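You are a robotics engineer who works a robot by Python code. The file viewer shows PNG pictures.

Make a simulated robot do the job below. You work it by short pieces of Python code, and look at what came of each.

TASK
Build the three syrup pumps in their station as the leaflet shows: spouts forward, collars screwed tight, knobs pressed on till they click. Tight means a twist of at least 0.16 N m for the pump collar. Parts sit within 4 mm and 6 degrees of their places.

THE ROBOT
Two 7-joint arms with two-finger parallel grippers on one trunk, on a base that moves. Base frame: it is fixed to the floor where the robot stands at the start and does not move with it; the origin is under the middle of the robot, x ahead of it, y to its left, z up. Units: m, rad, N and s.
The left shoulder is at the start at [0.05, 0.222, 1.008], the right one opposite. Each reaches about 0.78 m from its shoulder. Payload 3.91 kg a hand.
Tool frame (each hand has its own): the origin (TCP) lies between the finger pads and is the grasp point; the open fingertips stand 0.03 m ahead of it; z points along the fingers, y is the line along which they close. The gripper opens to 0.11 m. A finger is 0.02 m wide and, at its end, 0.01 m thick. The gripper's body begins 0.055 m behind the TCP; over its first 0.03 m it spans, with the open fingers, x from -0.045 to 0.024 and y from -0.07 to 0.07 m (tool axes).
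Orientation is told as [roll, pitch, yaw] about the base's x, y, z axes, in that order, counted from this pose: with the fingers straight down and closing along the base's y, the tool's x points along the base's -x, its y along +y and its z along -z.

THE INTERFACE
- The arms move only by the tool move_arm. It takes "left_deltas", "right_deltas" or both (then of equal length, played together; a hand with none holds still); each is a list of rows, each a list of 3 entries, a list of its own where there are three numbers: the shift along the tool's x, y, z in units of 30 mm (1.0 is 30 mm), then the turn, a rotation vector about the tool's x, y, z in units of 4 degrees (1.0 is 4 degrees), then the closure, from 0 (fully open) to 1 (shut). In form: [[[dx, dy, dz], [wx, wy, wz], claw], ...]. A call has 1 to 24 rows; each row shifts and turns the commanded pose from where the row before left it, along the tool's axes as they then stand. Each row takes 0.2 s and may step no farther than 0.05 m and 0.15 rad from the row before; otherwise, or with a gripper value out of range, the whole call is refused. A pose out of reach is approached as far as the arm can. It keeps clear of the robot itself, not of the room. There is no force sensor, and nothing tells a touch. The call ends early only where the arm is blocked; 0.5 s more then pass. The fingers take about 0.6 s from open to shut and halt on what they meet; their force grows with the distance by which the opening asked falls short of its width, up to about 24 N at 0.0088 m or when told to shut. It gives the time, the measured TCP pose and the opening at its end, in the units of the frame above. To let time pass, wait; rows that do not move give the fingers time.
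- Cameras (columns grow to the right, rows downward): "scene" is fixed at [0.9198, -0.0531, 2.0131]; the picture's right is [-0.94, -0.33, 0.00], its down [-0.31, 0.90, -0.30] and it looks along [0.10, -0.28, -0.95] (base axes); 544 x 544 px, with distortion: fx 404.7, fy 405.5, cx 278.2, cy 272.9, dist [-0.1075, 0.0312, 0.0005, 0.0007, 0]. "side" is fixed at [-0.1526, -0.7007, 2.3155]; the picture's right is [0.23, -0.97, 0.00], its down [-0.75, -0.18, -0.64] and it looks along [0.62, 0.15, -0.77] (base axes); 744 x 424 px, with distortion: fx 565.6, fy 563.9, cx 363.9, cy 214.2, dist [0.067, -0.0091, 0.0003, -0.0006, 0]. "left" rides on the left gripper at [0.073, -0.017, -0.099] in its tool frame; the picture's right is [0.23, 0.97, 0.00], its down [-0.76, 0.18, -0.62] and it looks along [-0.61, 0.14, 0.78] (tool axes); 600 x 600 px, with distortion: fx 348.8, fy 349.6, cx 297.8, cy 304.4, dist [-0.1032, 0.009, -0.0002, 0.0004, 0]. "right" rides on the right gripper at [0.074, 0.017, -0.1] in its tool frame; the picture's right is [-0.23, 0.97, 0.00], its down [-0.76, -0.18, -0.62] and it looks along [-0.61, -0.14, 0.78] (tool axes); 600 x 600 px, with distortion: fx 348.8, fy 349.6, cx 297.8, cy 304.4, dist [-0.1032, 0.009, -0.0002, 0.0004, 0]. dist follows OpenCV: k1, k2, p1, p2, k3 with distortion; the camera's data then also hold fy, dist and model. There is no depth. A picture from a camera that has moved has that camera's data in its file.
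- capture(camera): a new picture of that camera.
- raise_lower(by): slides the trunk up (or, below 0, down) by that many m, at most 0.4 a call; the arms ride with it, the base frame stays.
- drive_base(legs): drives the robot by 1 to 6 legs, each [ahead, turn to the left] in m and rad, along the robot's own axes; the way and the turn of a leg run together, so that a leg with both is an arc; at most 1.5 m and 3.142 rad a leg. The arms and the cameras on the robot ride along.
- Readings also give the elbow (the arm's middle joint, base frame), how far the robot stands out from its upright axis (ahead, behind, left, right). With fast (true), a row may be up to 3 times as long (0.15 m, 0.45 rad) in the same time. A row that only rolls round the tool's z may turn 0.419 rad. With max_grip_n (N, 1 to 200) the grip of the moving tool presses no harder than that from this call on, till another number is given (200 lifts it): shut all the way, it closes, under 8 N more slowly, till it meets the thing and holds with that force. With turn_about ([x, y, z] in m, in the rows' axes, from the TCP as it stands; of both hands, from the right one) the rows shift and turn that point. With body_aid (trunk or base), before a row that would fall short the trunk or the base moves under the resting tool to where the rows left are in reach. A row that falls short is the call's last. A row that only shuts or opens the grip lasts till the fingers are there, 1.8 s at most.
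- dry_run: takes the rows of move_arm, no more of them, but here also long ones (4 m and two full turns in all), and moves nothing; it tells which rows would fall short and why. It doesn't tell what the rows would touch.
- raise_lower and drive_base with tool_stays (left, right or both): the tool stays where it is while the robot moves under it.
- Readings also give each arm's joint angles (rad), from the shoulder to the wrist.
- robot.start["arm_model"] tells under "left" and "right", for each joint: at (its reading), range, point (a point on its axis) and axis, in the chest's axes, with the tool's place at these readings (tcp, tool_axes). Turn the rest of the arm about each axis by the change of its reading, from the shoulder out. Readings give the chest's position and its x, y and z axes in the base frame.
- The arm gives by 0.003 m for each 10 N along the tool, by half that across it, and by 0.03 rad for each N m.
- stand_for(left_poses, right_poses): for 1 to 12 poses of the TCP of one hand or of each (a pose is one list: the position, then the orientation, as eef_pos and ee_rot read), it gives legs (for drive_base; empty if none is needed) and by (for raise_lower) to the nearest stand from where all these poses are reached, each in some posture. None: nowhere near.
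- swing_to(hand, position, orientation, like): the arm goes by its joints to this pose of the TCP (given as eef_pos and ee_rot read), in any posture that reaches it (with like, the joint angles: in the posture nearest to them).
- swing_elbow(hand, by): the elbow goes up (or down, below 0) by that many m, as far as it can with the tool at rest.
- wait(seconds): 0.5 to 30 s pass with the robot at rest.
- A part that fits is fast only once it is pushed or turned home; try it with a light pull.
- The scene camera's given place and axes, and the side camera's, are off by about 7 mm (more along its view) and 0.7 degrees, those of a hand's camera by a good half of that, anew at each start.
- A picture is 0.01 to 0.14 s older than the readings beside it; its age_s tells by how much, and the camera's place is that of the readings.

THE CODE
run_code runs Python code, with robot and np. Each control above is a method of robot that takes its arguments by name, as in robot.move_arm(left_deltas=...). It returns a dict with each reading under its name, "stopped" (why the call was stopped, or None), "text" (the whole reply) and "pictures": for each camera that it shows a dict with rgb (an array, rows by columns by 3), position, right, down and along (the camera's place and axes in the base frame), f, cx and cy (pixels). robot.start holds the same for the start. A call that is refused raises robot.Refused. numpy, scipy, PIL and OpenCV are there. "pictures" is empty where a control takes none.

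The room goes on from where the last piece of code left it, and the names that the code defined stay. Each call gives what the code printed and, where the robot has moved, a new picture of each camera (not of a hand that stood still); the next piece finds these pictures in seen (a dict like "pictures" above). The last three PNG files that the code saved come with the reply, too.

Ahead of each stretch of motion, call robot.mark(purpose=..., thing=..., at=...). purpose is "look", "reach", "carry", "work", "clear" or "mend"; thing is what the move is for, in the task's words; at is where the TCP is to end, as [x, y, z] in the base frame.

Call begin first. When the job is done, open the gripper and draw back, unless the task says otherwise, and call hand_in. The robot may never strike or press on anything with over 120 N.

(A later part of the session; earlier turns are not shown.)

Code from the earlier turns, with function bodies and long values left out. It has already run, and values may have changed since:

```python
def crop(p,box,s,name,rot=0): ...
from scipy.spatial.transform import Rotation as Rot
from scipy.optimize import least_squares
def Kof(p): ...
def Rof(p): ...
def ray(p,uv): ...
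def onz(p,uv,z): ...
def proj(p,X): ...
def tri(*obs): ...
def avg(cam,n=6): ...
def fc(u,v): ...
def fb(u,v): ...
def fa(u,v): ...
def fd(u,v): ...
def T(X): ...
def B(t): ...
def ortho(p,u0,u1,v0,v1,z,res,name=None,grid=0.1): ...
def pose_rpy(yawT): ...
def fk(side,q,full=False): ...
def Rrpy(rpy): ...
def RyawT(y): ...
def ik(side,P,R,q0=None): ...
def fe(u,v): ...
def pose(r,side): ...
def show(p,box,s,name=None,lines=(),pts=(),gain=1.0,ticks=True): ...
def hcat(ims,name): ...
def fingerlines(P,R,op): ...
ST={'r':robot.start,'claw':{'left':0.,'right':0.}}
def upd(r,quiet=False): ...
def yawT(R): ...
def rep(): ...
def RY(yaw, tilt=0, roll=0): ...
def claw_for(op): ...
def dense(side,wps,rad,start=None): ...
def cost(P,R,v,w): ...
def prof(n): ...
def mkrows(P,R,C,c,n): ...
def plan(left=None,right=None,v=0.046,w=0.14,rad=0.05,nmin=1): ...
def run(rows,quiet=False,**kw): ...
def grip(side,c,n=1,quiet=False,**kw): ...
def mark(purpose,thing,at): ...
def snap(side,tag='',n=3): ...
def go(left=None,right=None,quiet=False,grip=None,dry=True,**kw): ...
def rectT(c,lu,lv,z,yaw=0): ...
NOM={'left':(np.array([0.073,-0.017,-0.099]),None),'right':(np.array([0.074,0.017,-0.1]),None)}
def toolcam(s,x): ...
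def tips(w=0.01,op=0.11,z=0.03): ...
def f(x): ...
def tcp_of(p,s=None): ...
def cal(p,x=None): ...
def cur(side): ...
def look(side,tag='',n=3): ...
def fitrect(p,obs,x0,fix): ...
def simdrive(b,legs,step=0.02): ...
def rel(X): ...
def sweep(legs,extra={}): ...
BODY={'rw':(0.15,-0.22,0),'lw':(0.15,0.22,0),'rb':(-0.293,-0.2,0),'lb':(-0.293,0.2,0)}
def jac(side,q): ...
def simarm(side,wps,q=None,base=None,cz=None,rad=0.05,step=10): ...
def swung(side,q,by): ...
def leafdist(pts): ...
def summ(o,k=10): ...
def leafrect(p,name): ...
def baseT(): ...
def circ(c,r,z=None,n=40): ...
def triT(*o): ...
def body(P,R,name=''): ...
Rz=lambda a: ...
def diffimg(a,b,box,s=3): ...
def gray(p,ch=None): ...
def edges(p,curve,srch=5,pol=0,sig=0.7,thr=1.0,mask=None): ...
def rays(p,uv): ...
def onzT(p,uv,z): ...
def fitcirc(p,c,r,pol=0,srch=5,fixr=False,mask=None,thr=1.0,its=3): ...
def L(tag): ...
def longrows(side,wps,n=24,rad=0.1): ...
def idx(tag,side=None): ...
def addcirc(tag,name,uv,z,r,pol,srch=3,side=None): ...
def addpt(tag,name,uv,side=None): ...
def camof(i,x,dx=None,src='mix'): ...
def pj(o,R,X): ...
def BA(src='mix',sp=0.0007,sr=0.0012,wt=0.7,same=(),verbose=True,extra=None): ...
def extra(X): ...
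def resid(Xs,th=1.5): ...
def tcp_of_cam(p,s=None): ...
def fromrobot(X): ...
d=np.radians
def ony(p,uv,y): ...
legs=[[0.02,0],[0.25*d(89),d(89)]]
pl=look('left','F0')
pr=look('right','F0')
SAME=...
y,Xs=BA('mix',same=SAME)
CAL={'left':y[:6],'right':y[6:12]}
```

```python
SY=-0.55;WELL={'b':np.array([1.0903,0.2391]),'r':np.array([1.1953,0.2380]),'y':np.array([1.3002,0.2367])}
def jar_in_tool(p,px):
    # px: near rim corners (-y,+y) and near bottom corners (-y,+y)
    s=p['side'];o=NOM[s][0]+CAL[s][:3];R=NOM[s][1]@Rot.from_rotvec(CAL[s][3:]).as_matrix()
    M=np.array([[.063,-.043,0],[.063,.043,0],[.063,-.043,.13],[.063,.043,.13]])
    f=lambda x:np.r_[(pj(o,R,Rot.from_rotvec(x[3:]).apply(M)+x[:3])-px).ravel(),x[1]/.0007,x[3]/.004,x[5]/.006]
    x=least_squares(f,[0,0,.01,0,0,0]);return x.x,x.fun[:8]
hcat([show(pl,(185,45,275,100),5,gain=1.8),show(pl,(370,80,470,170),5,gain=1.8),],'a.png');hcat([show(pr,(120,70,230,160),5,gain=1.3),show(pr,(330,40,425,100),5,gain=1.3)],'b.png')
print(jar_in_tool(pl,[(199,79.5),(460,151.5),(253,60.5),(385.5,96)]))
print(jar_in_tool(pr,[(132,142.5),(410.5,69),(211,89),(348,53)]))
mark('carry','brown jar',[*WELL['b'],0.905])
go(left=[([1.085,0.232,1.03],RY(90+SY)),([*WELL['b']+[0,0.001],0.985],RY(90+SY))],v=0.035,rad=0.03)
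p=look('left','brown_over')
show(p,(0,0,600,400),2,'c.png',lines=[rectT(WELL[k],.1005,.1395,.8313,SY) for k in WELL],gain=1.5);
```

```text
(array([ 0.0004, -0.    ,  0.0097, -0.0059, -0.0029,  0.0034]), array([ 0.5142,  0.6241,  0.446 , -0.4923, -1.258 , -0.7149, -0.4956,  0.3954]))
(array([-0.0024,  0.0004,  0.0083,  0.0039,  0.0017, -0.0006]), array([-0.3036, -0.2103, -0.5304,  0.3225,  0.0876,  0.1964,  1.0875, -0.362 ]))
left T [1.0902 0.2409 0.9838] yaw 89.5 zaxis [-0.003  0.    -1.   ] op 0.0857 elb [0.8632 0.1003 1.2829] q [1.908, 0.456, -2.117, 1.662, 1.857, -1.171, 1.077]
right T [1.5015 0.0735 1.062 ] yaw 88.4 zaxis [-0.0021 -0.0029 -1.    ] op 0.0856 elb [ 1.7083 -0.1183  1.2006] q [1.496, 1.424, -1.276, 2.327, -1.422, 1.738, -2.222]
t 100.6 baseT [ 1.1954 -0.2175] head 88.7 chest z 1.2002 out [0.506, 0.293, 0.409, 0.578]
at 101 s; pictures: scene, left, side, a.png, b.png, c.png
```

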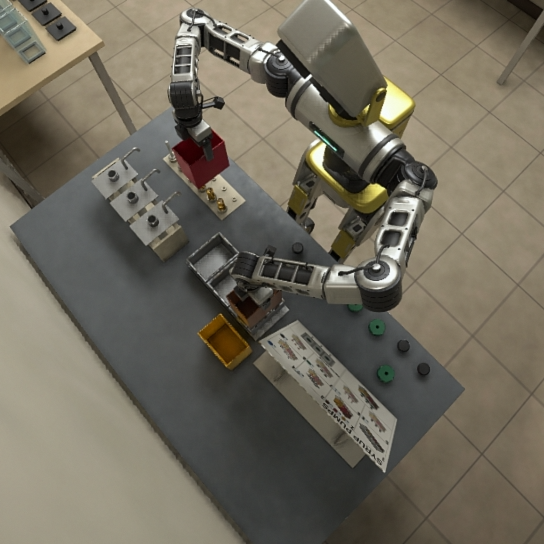

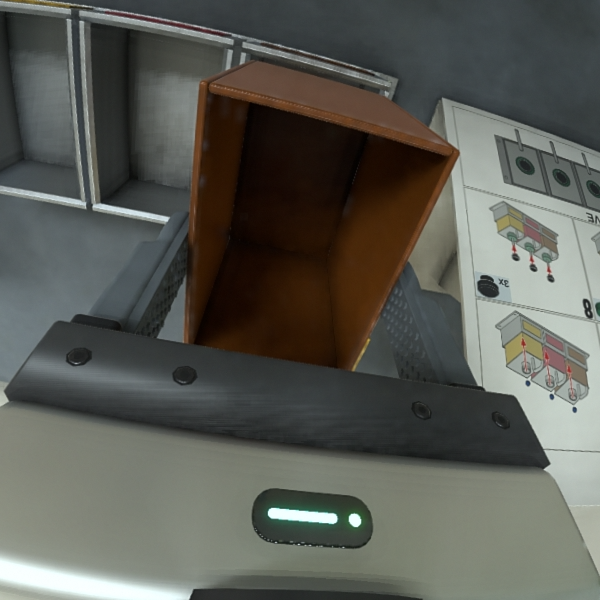

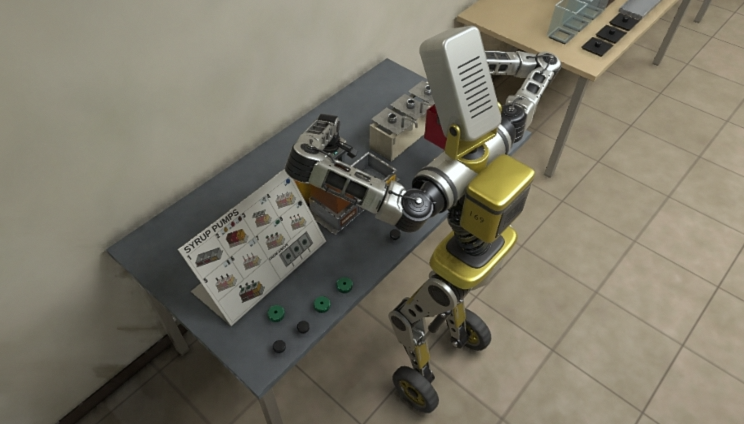

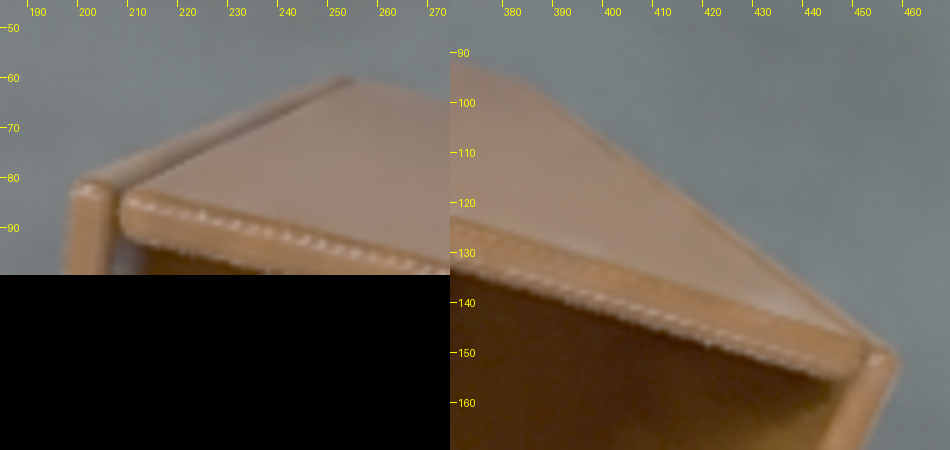

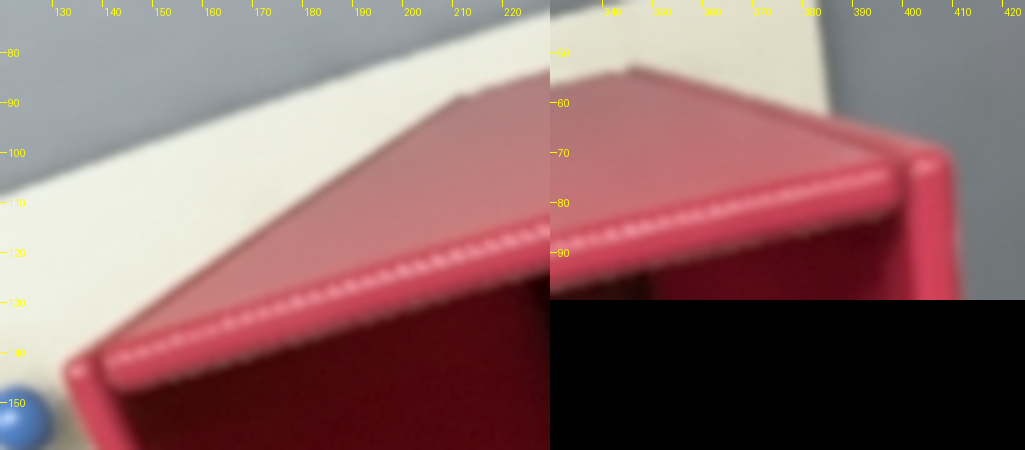

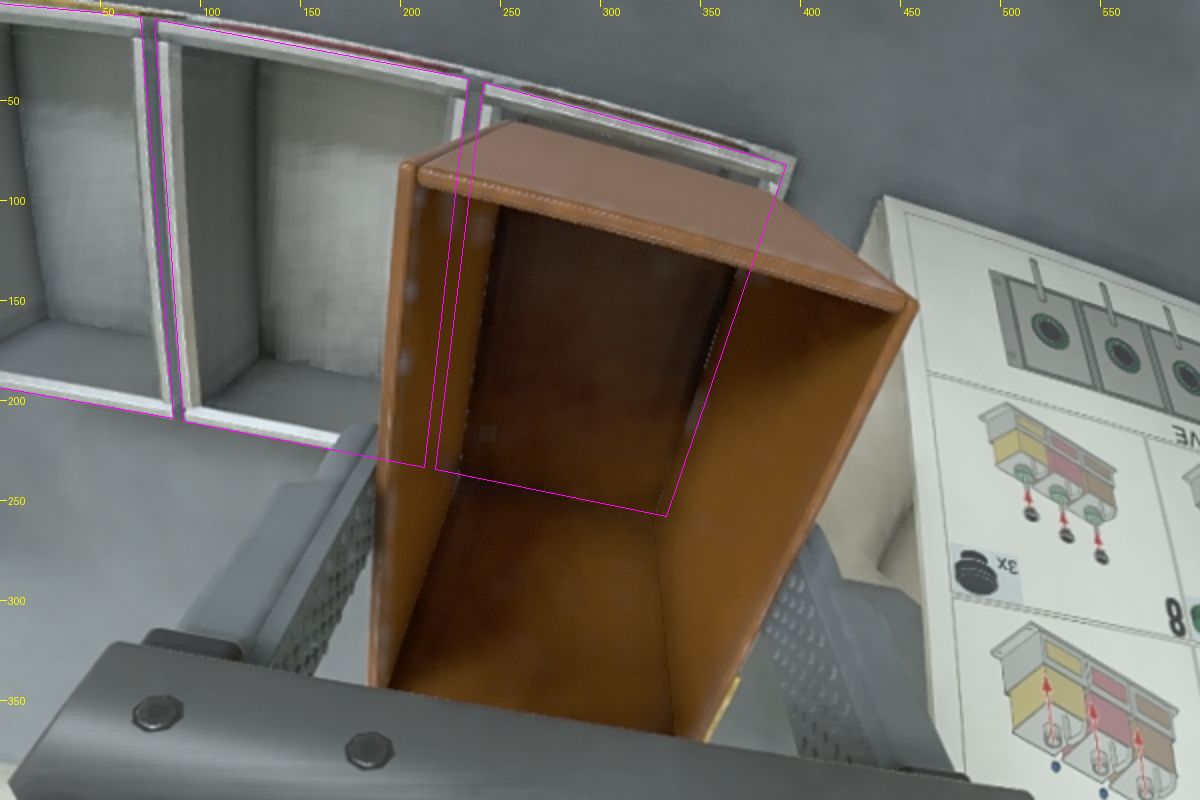

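```python
def jar_target(side,well,x,zb):
    R=RY(90+SY)@Rot.from_rotvec(x[3:]*[.5,1,.5]).as_matrix().T
    off=x[:3]+Rot.from_rotvec(x[3:]).apply([0,0,.13]);return np.array([*WELL[well],zb])-R@off,R
xb=jar_in_tool(pl,[(199,79.5),(460,151.5),(253,60.5),(385.5,96)])[0]
P,R=jar_target('left','b',xb,0.7665);print(P,cur('left')[0])
go(left=[(P+[0,0,0.07],R),(P,R)],v=0.018,rad=0.002)
p=look('left','brown_in');print(cur('left')[0])
show(p,(0,0,600,400),2,'c.png',lines=[rectT(WELL[k],.1005,.1395,.8313,SY) for k in WELL],gain=1.5);
```

```text
[1.0906 0.2395 0.9062] [1.09   0.2412 0.9831]
left T [1.0912 0.2383 0.906 ] yaw 89.7 zaxis [ 0.003  0.007 -1.   ] op 0.0857 elb [0.8751 0.1126 1.2422] q [1.754, 0.414, -2.183, 1.618, 1.735, -1.026, 1.122]
right T [1.5014 0.0736 1.062 ] yaw 88.4 zaxis [-0.0021 -0.0029 -1.    ] op 0.0856 elb [ 1.7096 -0.1177  1.2022] q [1.492, 1.426, -1.279, 2.328, -1.428, 1.733, -2.222]
t 102.0 baseT [ 1.1954 -0.2175] head 88.7 chest z 1.2017 out [0.502, 0.293, 0.399, 0.578]
[1.0929 0.2394 0.9073]
at 102 s; pictures: scene, left, side, c.png
```

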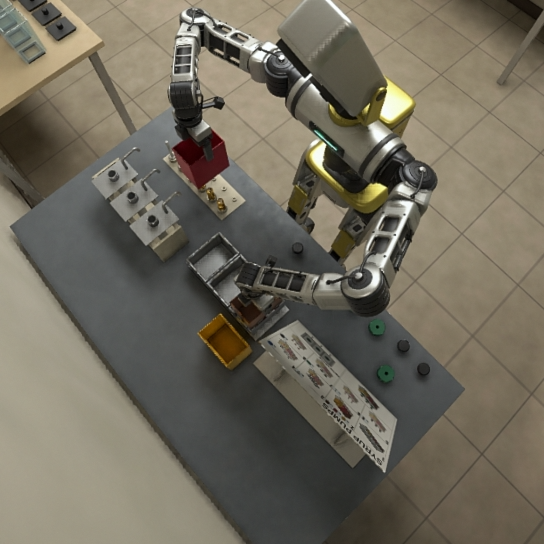

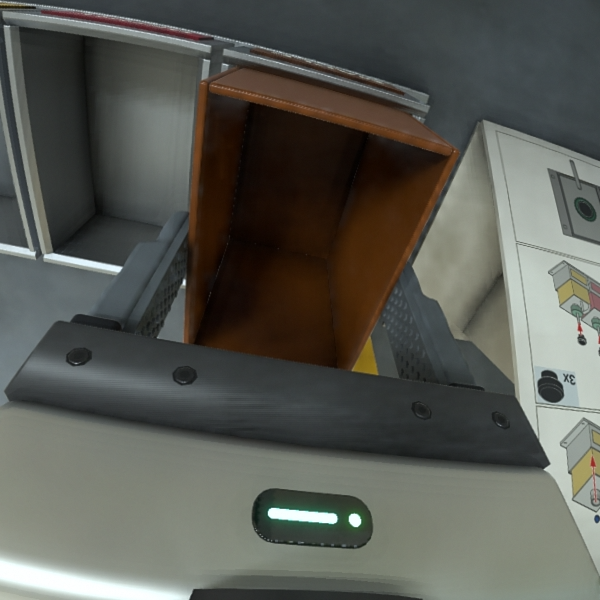

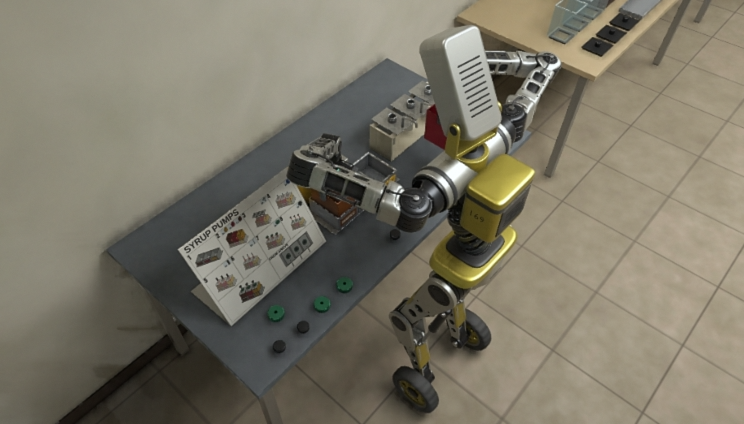

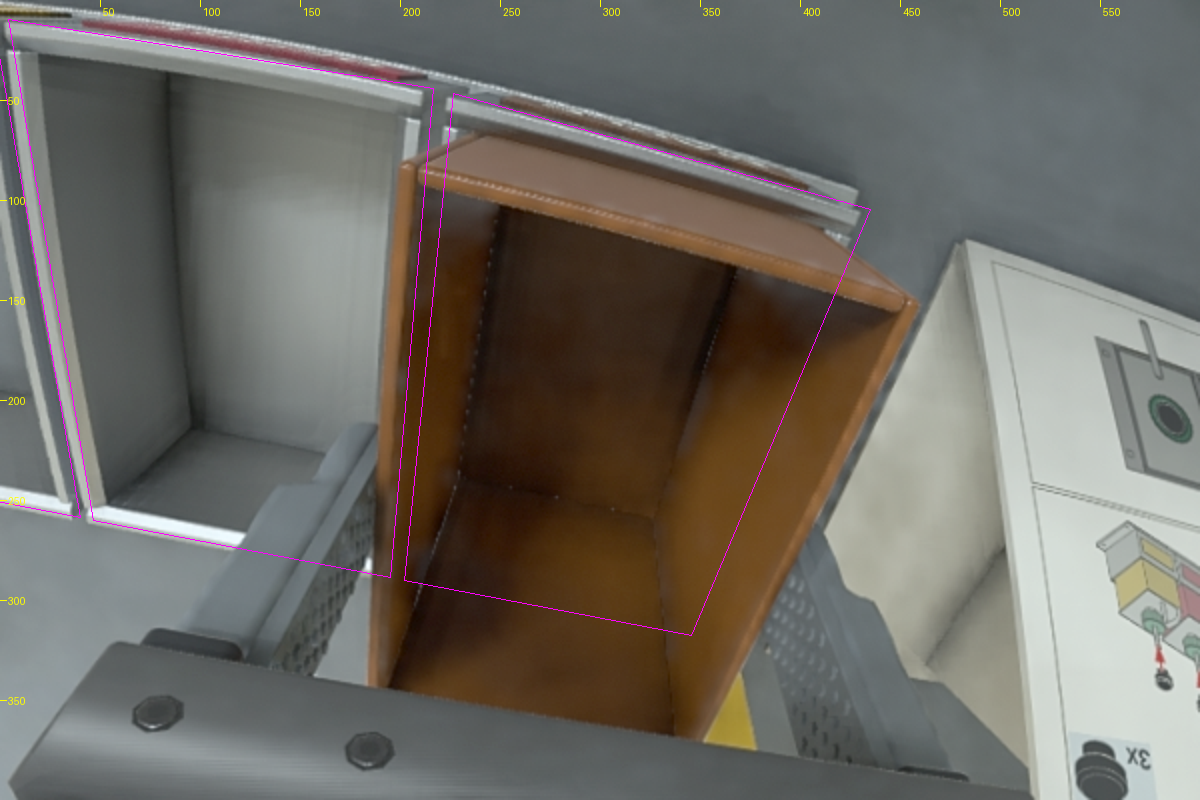

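```python
mark('clear','brown jar',[1.09,0.24,0.96])
grip('left',claw_for(0.098),quiet=True)
p=look('left','brown_rel');show(p,(150,20,500,380),3,'a.png',gain=1.5)
P,R=cur('left')
xr=jar_in_tool(pr,[(132,142.5),(410.5,69),(211,89),(348,53)])[0];Pr,Rr=jar_target('right','r',xr,0.7665);print(Pr)
wl=[(P+[0,0,0.065],None),([1.075,0.31,0.98],RY(135),0.0),([1.072,0.384,0.965],RY(179.5))]
wr=[([1.36,0.16,1.065],RY(89)),(Pr+[0.004,0,0.14],Rr),(Pr+[0,0,0.082],Rr)]
summ(simarm('left',wl,rad=.03),20);summ(simarm('right',wr,rad=.04),20)
print(robot.dry_run(**plan(left=wl,right=wr,rad=0.03))['text'])
print(robot.dry_run(**plan(left=wl+[([1.067,0.384,0.899],None)],rad=0.03))['text'])
```

```text
[1.1954 0.2356 0.9048]
[1.091  0.2388 0.9065] elb [0.875  0.113  1.2442] leaf 0.160 q [ 1.76  0.41 -2.2   1.61  1.76 -1.01  1.11]  
[1.0901 0.2464 0.9659] elb [0.8663 0.1037 1.2738] leaf 0.189 q [ 1.87  0.44 -2.14  1.63  1.85 -1.12  1.06]  
[1.0764 0.3103 0.9776] elb [0.8925 0.1132 1.271 ] leaf 0.173 q [ 1.86  0.35 -2.18  1.31  1.99 -1.18  1.6 ]  
[1.072 0.384 0.965] elb [0.9543 0.1308 1.2284] leaf 0.159 q [ 1.7   0.13 -2.2   0.74  2.13 -1.28  2.06]  
[1.501  0.0743 1.0619] elb [ 1.7095 -0.119   1.2027] leaf 0.627 q [ 1.49  1.43 -1.28  2.33 -1.43  1.73 -2.22]  
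[1.3582 0.1598 1.0636] elb [1.6173 0.0456 1.1977] leaf 0.476 q [ 1.53  0.78 -1.34  2.03 -1.51  1.76 -1.9 ]  
[1.2164 0.2275 1.0442] elb [1.4804 0.1163 1.1955] leaf 0.334 q [ 1.54  0.26 -1.42  1.53 -1.61  1.71 -1.89]  
[1.1954 0.2356 0.9868] elb [1.4594 0.1182 1.1683] leaf 0.283 q [ 1.45  0.19 -1.49  1.44 -1.7   1.61 -1.91]  
every row is in reach
every row is in reach
at 103 s; pictures: scene, left, side, a.png
```

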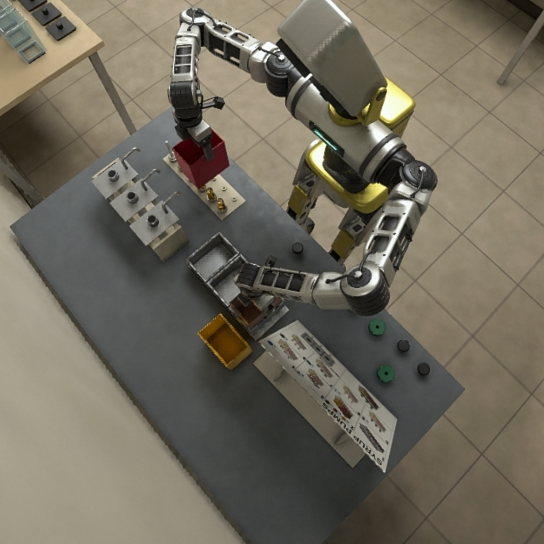

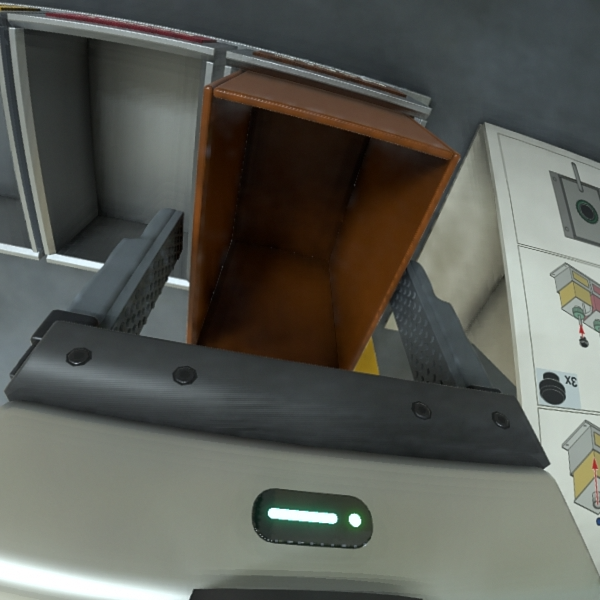

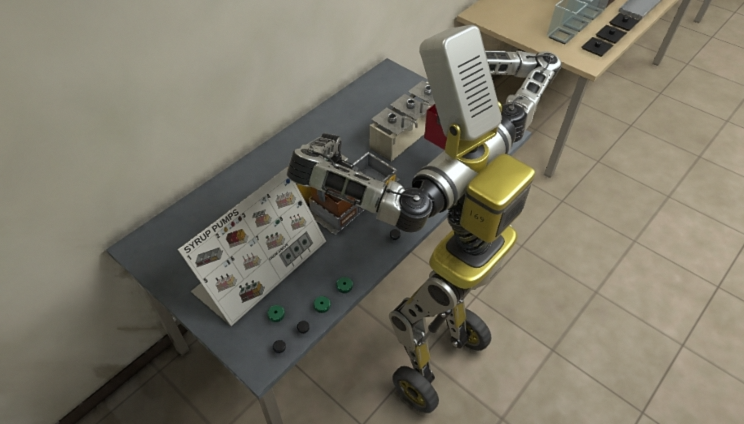

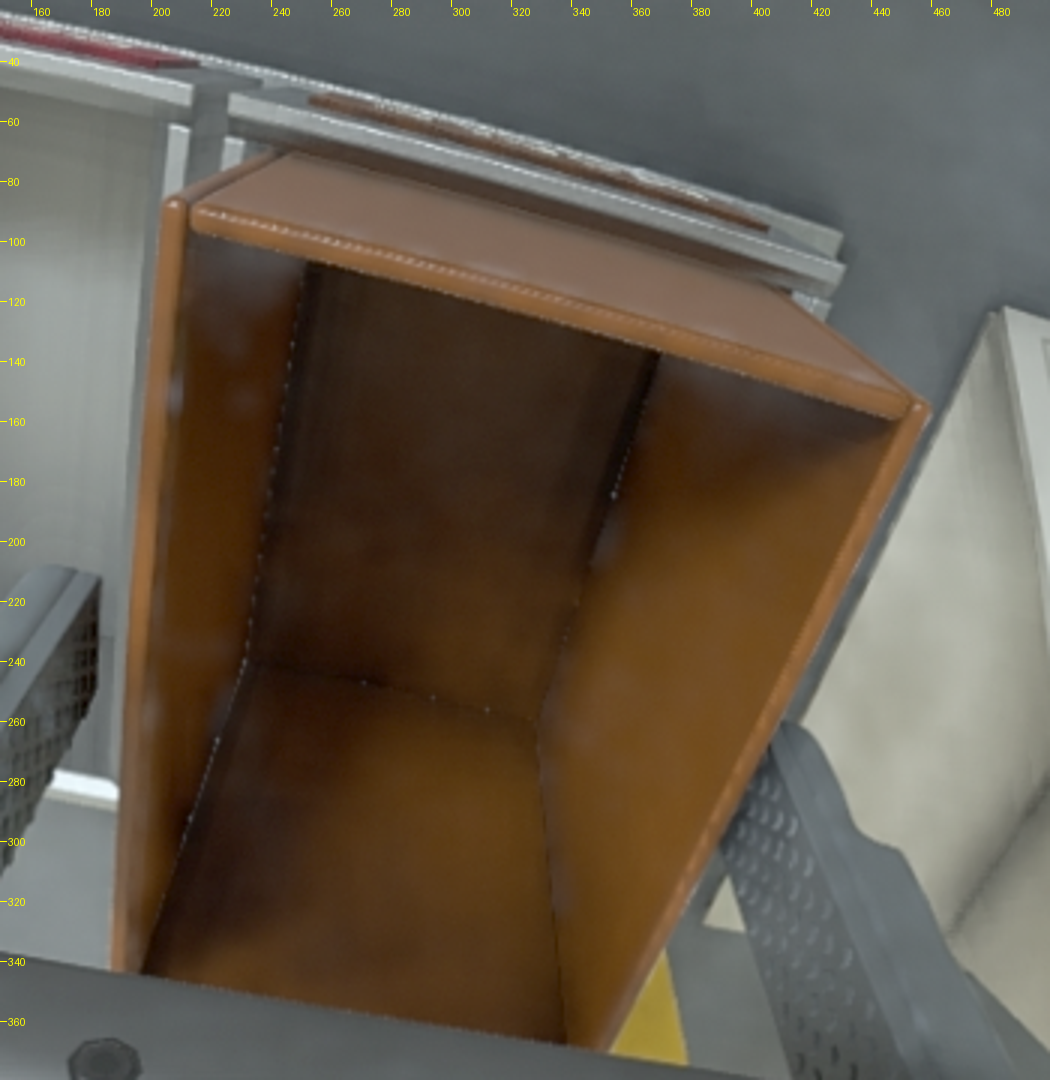

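```python
Pr,Rr=jar_target('right','r',xr,0.7645)
wl=[(P+[0,0,0.065],None),([1.097,0.315,0.98],RY(135),0.0),([1.075,0.384,0.965],RY(179.5))]
wr=[([1.35,0.11,1.062],RY(89)),(Pr+[0.012,0,0.14],Rr),(Pr+[0,0,0.082],Rr)]
mark('carry','red jar',Pr)
go(left=wl,right=wr,rad=0.035)
pl=look('left','yel_pre');p=look('right','red_over')
show(p,(0,0,600,400),2,'b.png',lines=[rectT(WELL[k],.1005,.1395,.8313,SY) for k in WELL]+[rectT(WELL['b'],.086,.126,.894,SY)],gain=1.2);
show(pl,(100,0,600,400),2.5,'a.png',lines=[rectT((1.067,0.384),.126,.086,0.891,-.5)],gain=1.6);print(cur('right'))
```

```text
left T [1.0748 0.3845 0.9653] yaw 179.7 zaxis [ 0.002 -0.004 -1.   ] op 0.1095 elb [0.9556 0.1302 1.2188] q [1.681, 0.138, -2.138, 0.719, 2.075, -1.307, 2.068]
right T [1.1972 0.2334 0.9878] yaw 89.3 zaxis [-0.002  0.    -1.   ] op 0.0856 elb [1.4589 0.1164 1.1636] q [1.452, 0.19, -1.482, 1.442, -1.693, 1.62, -1.906]
t 106.0 baseT [ 1.1954 -0.2175] head 88.7 chest z 1.1986 out [0.673, 0.293, 0.32, 0.318]
(array([1.1951, 0.2344, 0.9878]), array([[-0.0095, -0.9999, -0.0055],
       [-1.    ,  0.0095, -0.0015],
       [ 0.0016,  0.0055, -1.    ]]))
at 106 s; pictures: scene, right, left, side, b.png, a.png
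```

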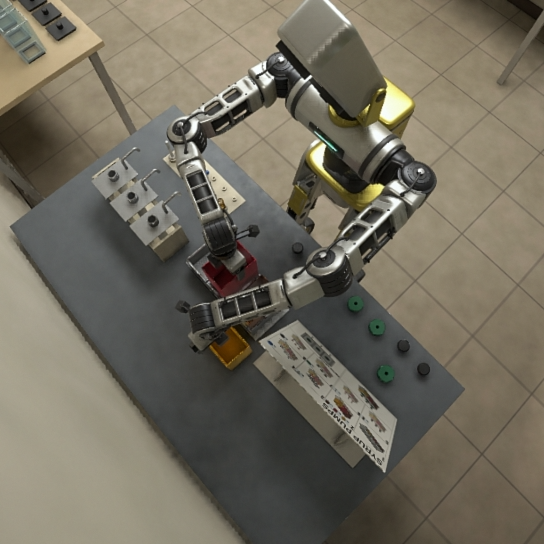

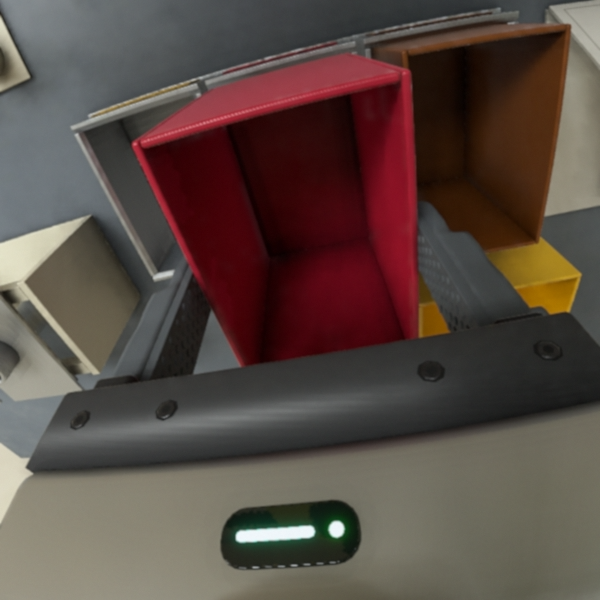

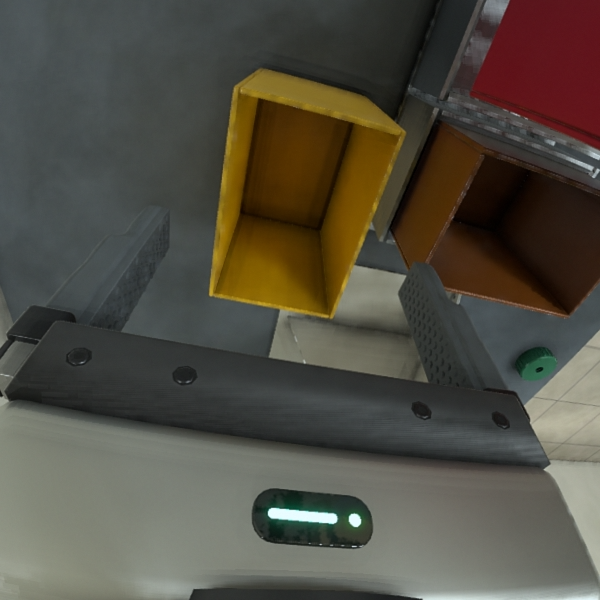

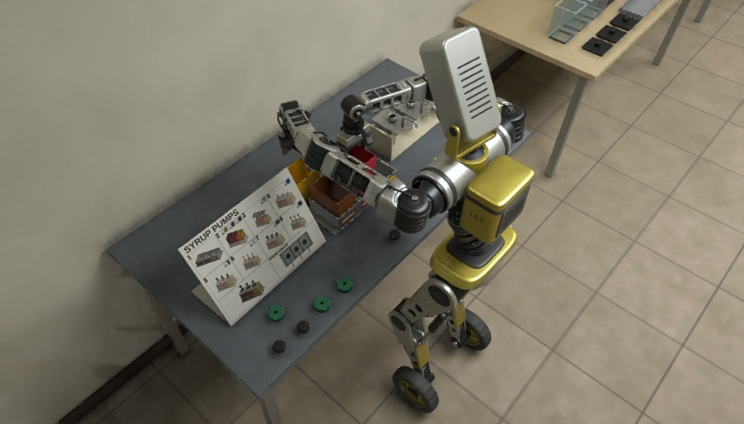

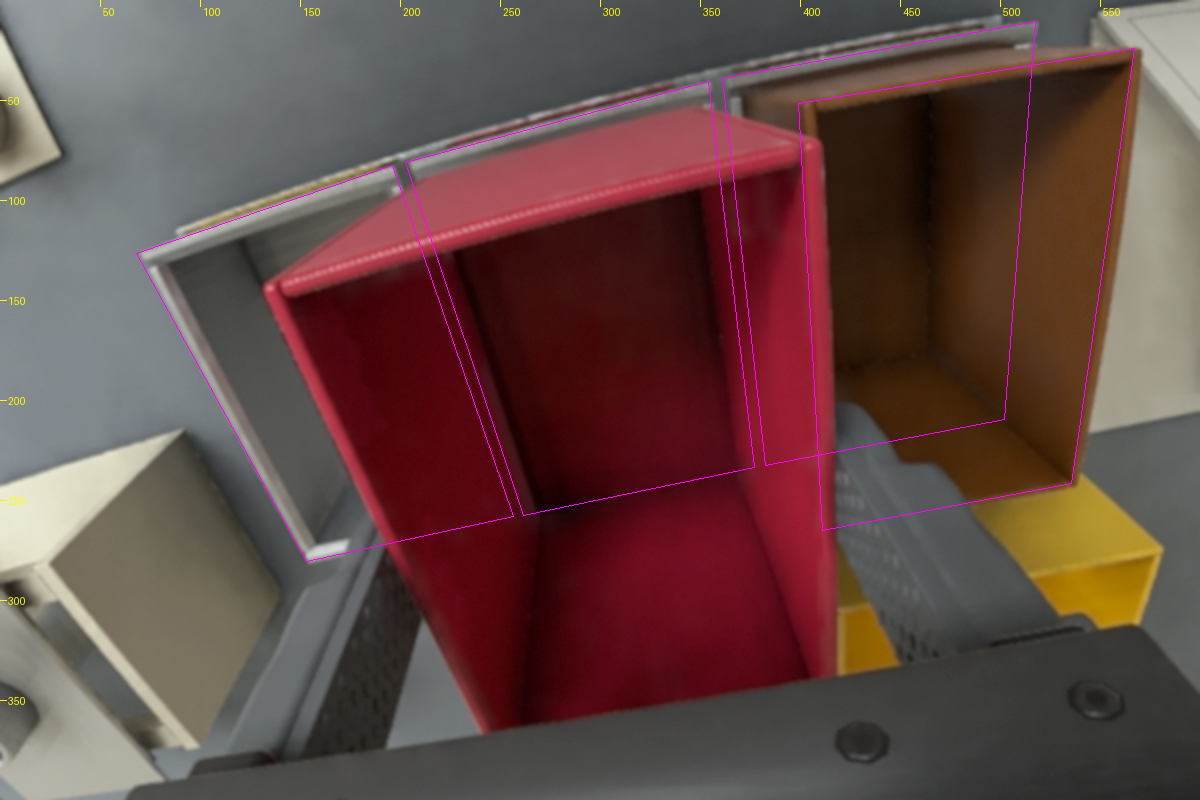

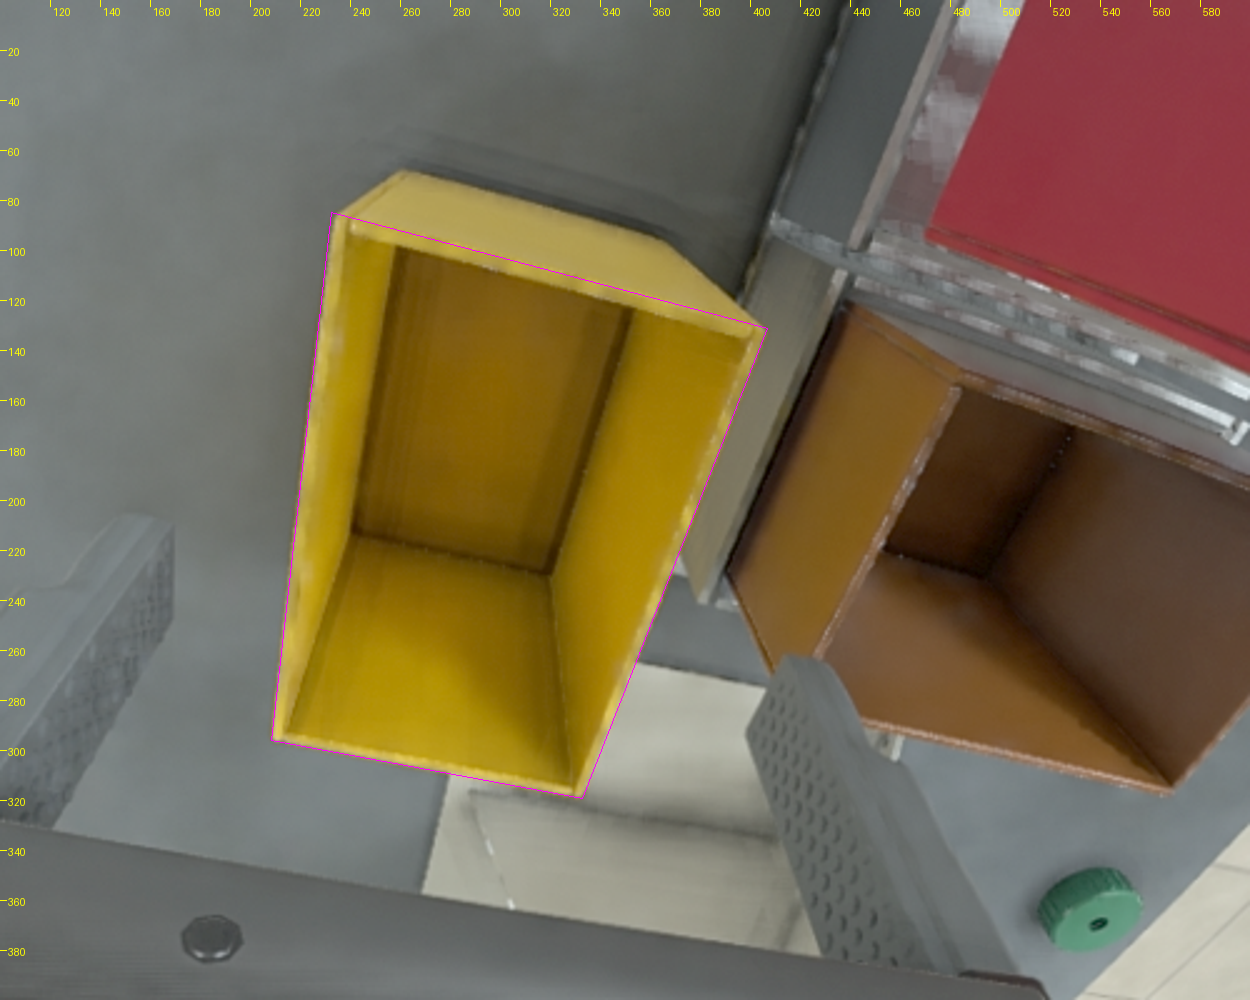

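```python
go(right=[(Pr+[0,0,0.07],Rr),(Pr,Rr)],left=[([1.067,0.384,0.93],RY(179.5)),([1.067,0.384,0.899],RY(179.5))],v=0.018,rad=0.004)
p=look('right','red_in');print(cur('right')[0],Pr)
show(p,(0,0,600,400),2,'b.png',lines=[rectT(WELL[k],.1005,.1395,.8313,SY) for k in WELL]+[rectT(WELL[k],.086,.126,.894,SY) for k in 'br'],gain=1.2);
```

```text
left T [1.0654 0.3821 0.9005] yaw 179.6 zaxis [-0.006  0.005 -1.   ] op 0.1095 elb [0.9562 0.1309 1.1819] q [1.552, 0.131, -2.135, 0.663, 2.018, -1.218, 2.042]
right T [1.1955 0.2364 0.9044] yaw 89.2 zaxis [-0.0019  0.004  -1.    ] op 0.0856 elb [1.4552 0.1091 1.126 ] q [1.323, 0.171, -1.576, 1.368, -1.805, 1.471, -1.941]
t 107.8 baseT [ 1.1954 -0.2176] head 88.7 chest z 1.198 out [0.67, 0.293, 0.317, 0.311]
[1.194  0.2353 0.9049] [1.1954 0.2356 0.9028]
at 108 s; pictures: scene, right, left, side, b.png
```

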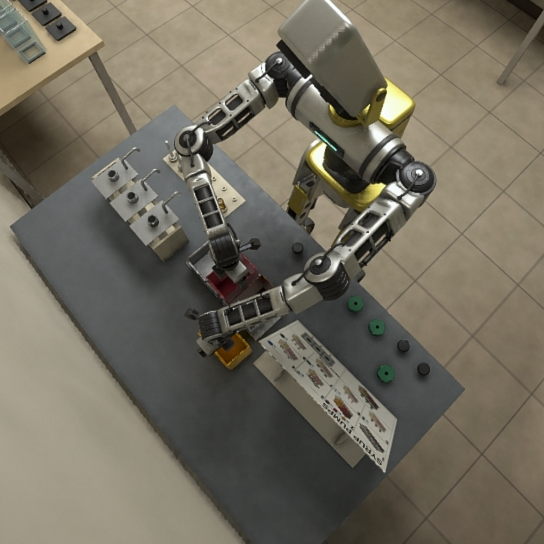

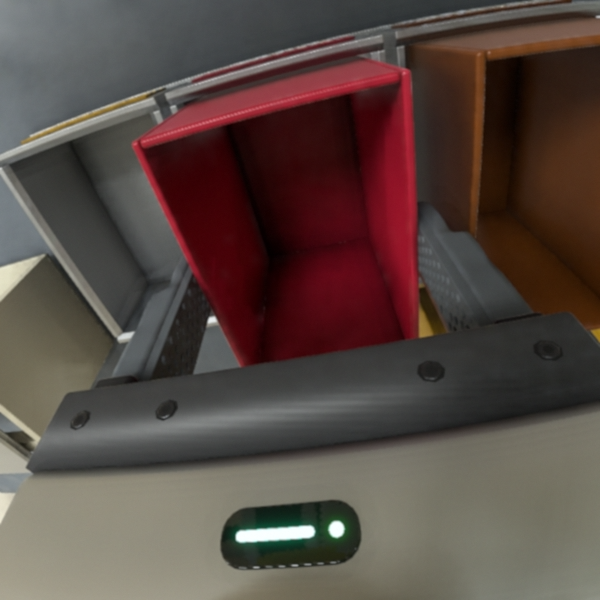

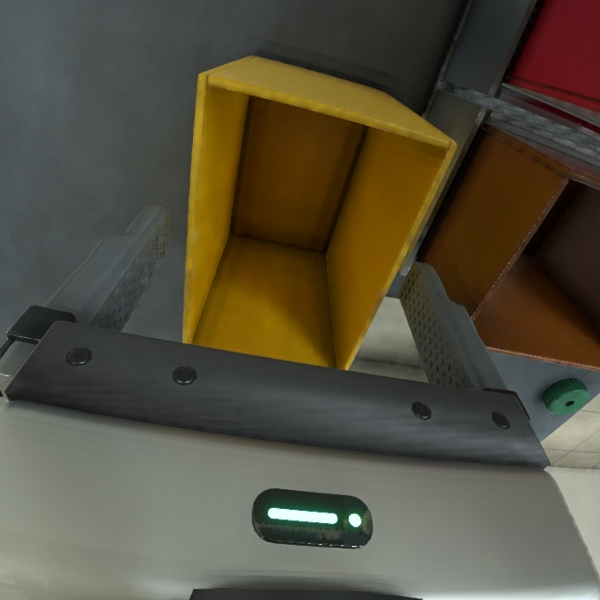

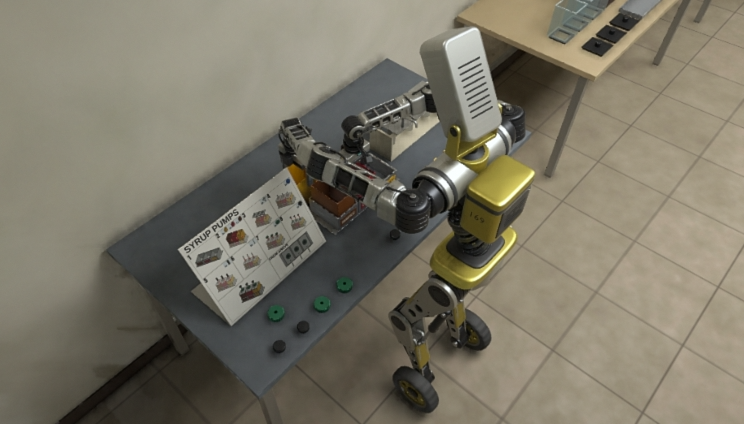

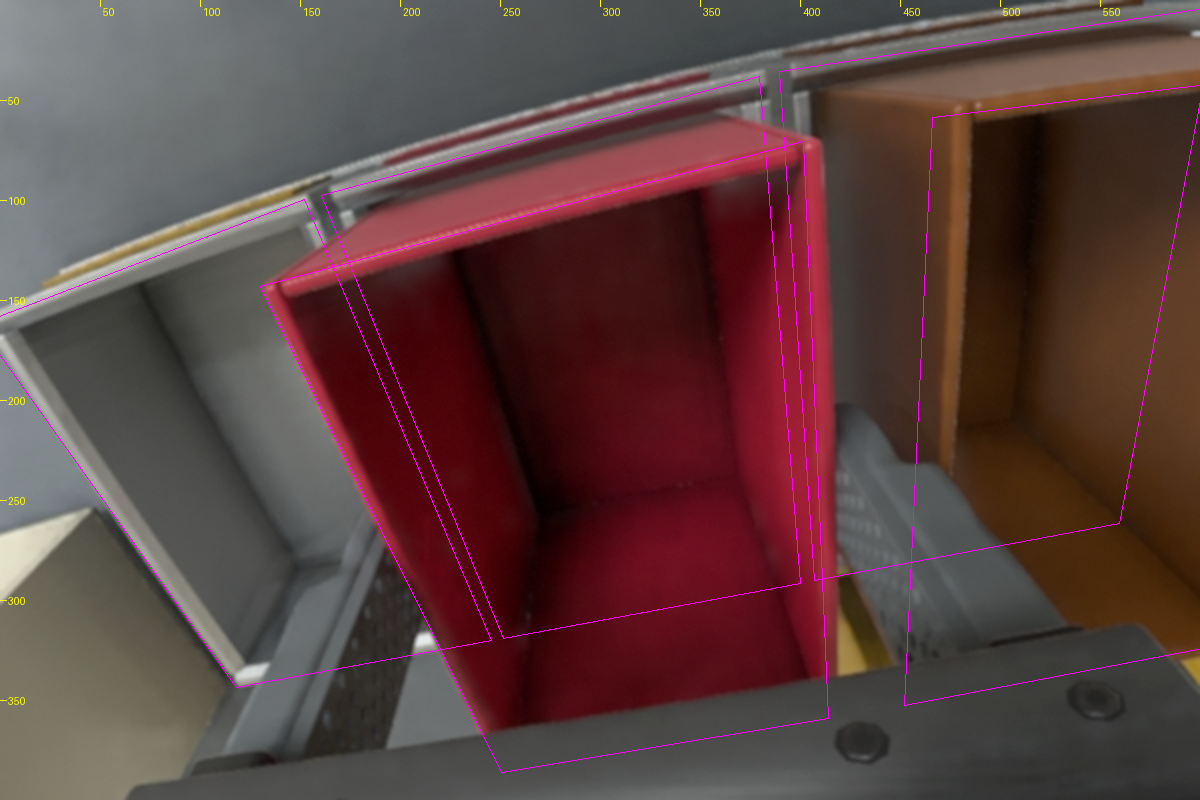

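```python
mark('clear','red jar',[1.195,0.236,0.97])
run({'right_deltas':[[[0,0,0],[0,0,0],claw_for(0.094)]],'left_deltas':[[[0,0,0],[0,0,0],1.0]]})
assert 0.083<ST['r']['left_opening']<0.088 and ST['r']['right_opening']>0.091
look('right','red_rel');pl=look('left','yel_grip')
P,R=cur('right');Pl,Rl=cur('left')
mark('reach','pump body',[1.487,0.29,1.02])
go(right=[(P+[0,0,0.075],None),([1.36,0.26,1.02],RY(90),claw_for(0.07)),([1.487,0.295,1.02],RY(89.5),claw_for(0.06))],left=[(Pl+[0,0,0.165],None)],rad=0.04)
pr=look('right','pump1_pre');pl=look('left','yel_up')
show(pr,(0,0,600,400),2.3,'a.png',gain=1.0);hcat([show(pl,(185,45,275,100),5,gain=1.3),show(pl,(370,80,470,170),5,gain=1.3),],'b.png')
```

```text
left T [1.066  0.3826 0.9001] yaw 179.6 zaxis [-0.006  0.005 -1.   ] op 0.0857 elb [0.9562 0.1309 1.1819] q [1.55, 0.133, -2.133, 0.665, 2.014, -1.216, 2.044]
right T [1.1965 0.2377 0.8986] yaw 89.3 zaxis [-0.0049  0.0051 -1.    ] op 0.0935 elb [1.4545 0.1086 1.122 ] q [1.318, 0.173, -1.58, 1.365, -1.808, 1.466, -1.944]
t 108.9 baseT [ 1.1954 -0.2175] head 88.7 chest z 1.1988 out [0.659, 0.293, 0.318, 0.312]
left T [1.0668 0.3842 1.0657] yaw 179.6 zaxis [-0.006  0.005 -1.   ] op 0.0857 elb [0.9465 0.1237 1.272 ] q [1.848, 0.169, -2.066, 0.735, 2.079, -1.491, 2.061]
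right T [1.4885 0.2972 1.0221] yaw 89.5 zaxis [ 0.005  0.003 -1.   ] op 0.0604 elb [1.6203 0.0419 1.1888] q [1.506, 0.801, -1.426, 1.381, -1.641, 1.656, -2.58]
t 111.4 baseT [ 1.1954 -0.2175] head 88.7 chest z 1.1988 out [0.66, 0.293, 0.328, 0.487]
at 111 s; pictures: scene, right, left, side, a.png, b.png
```

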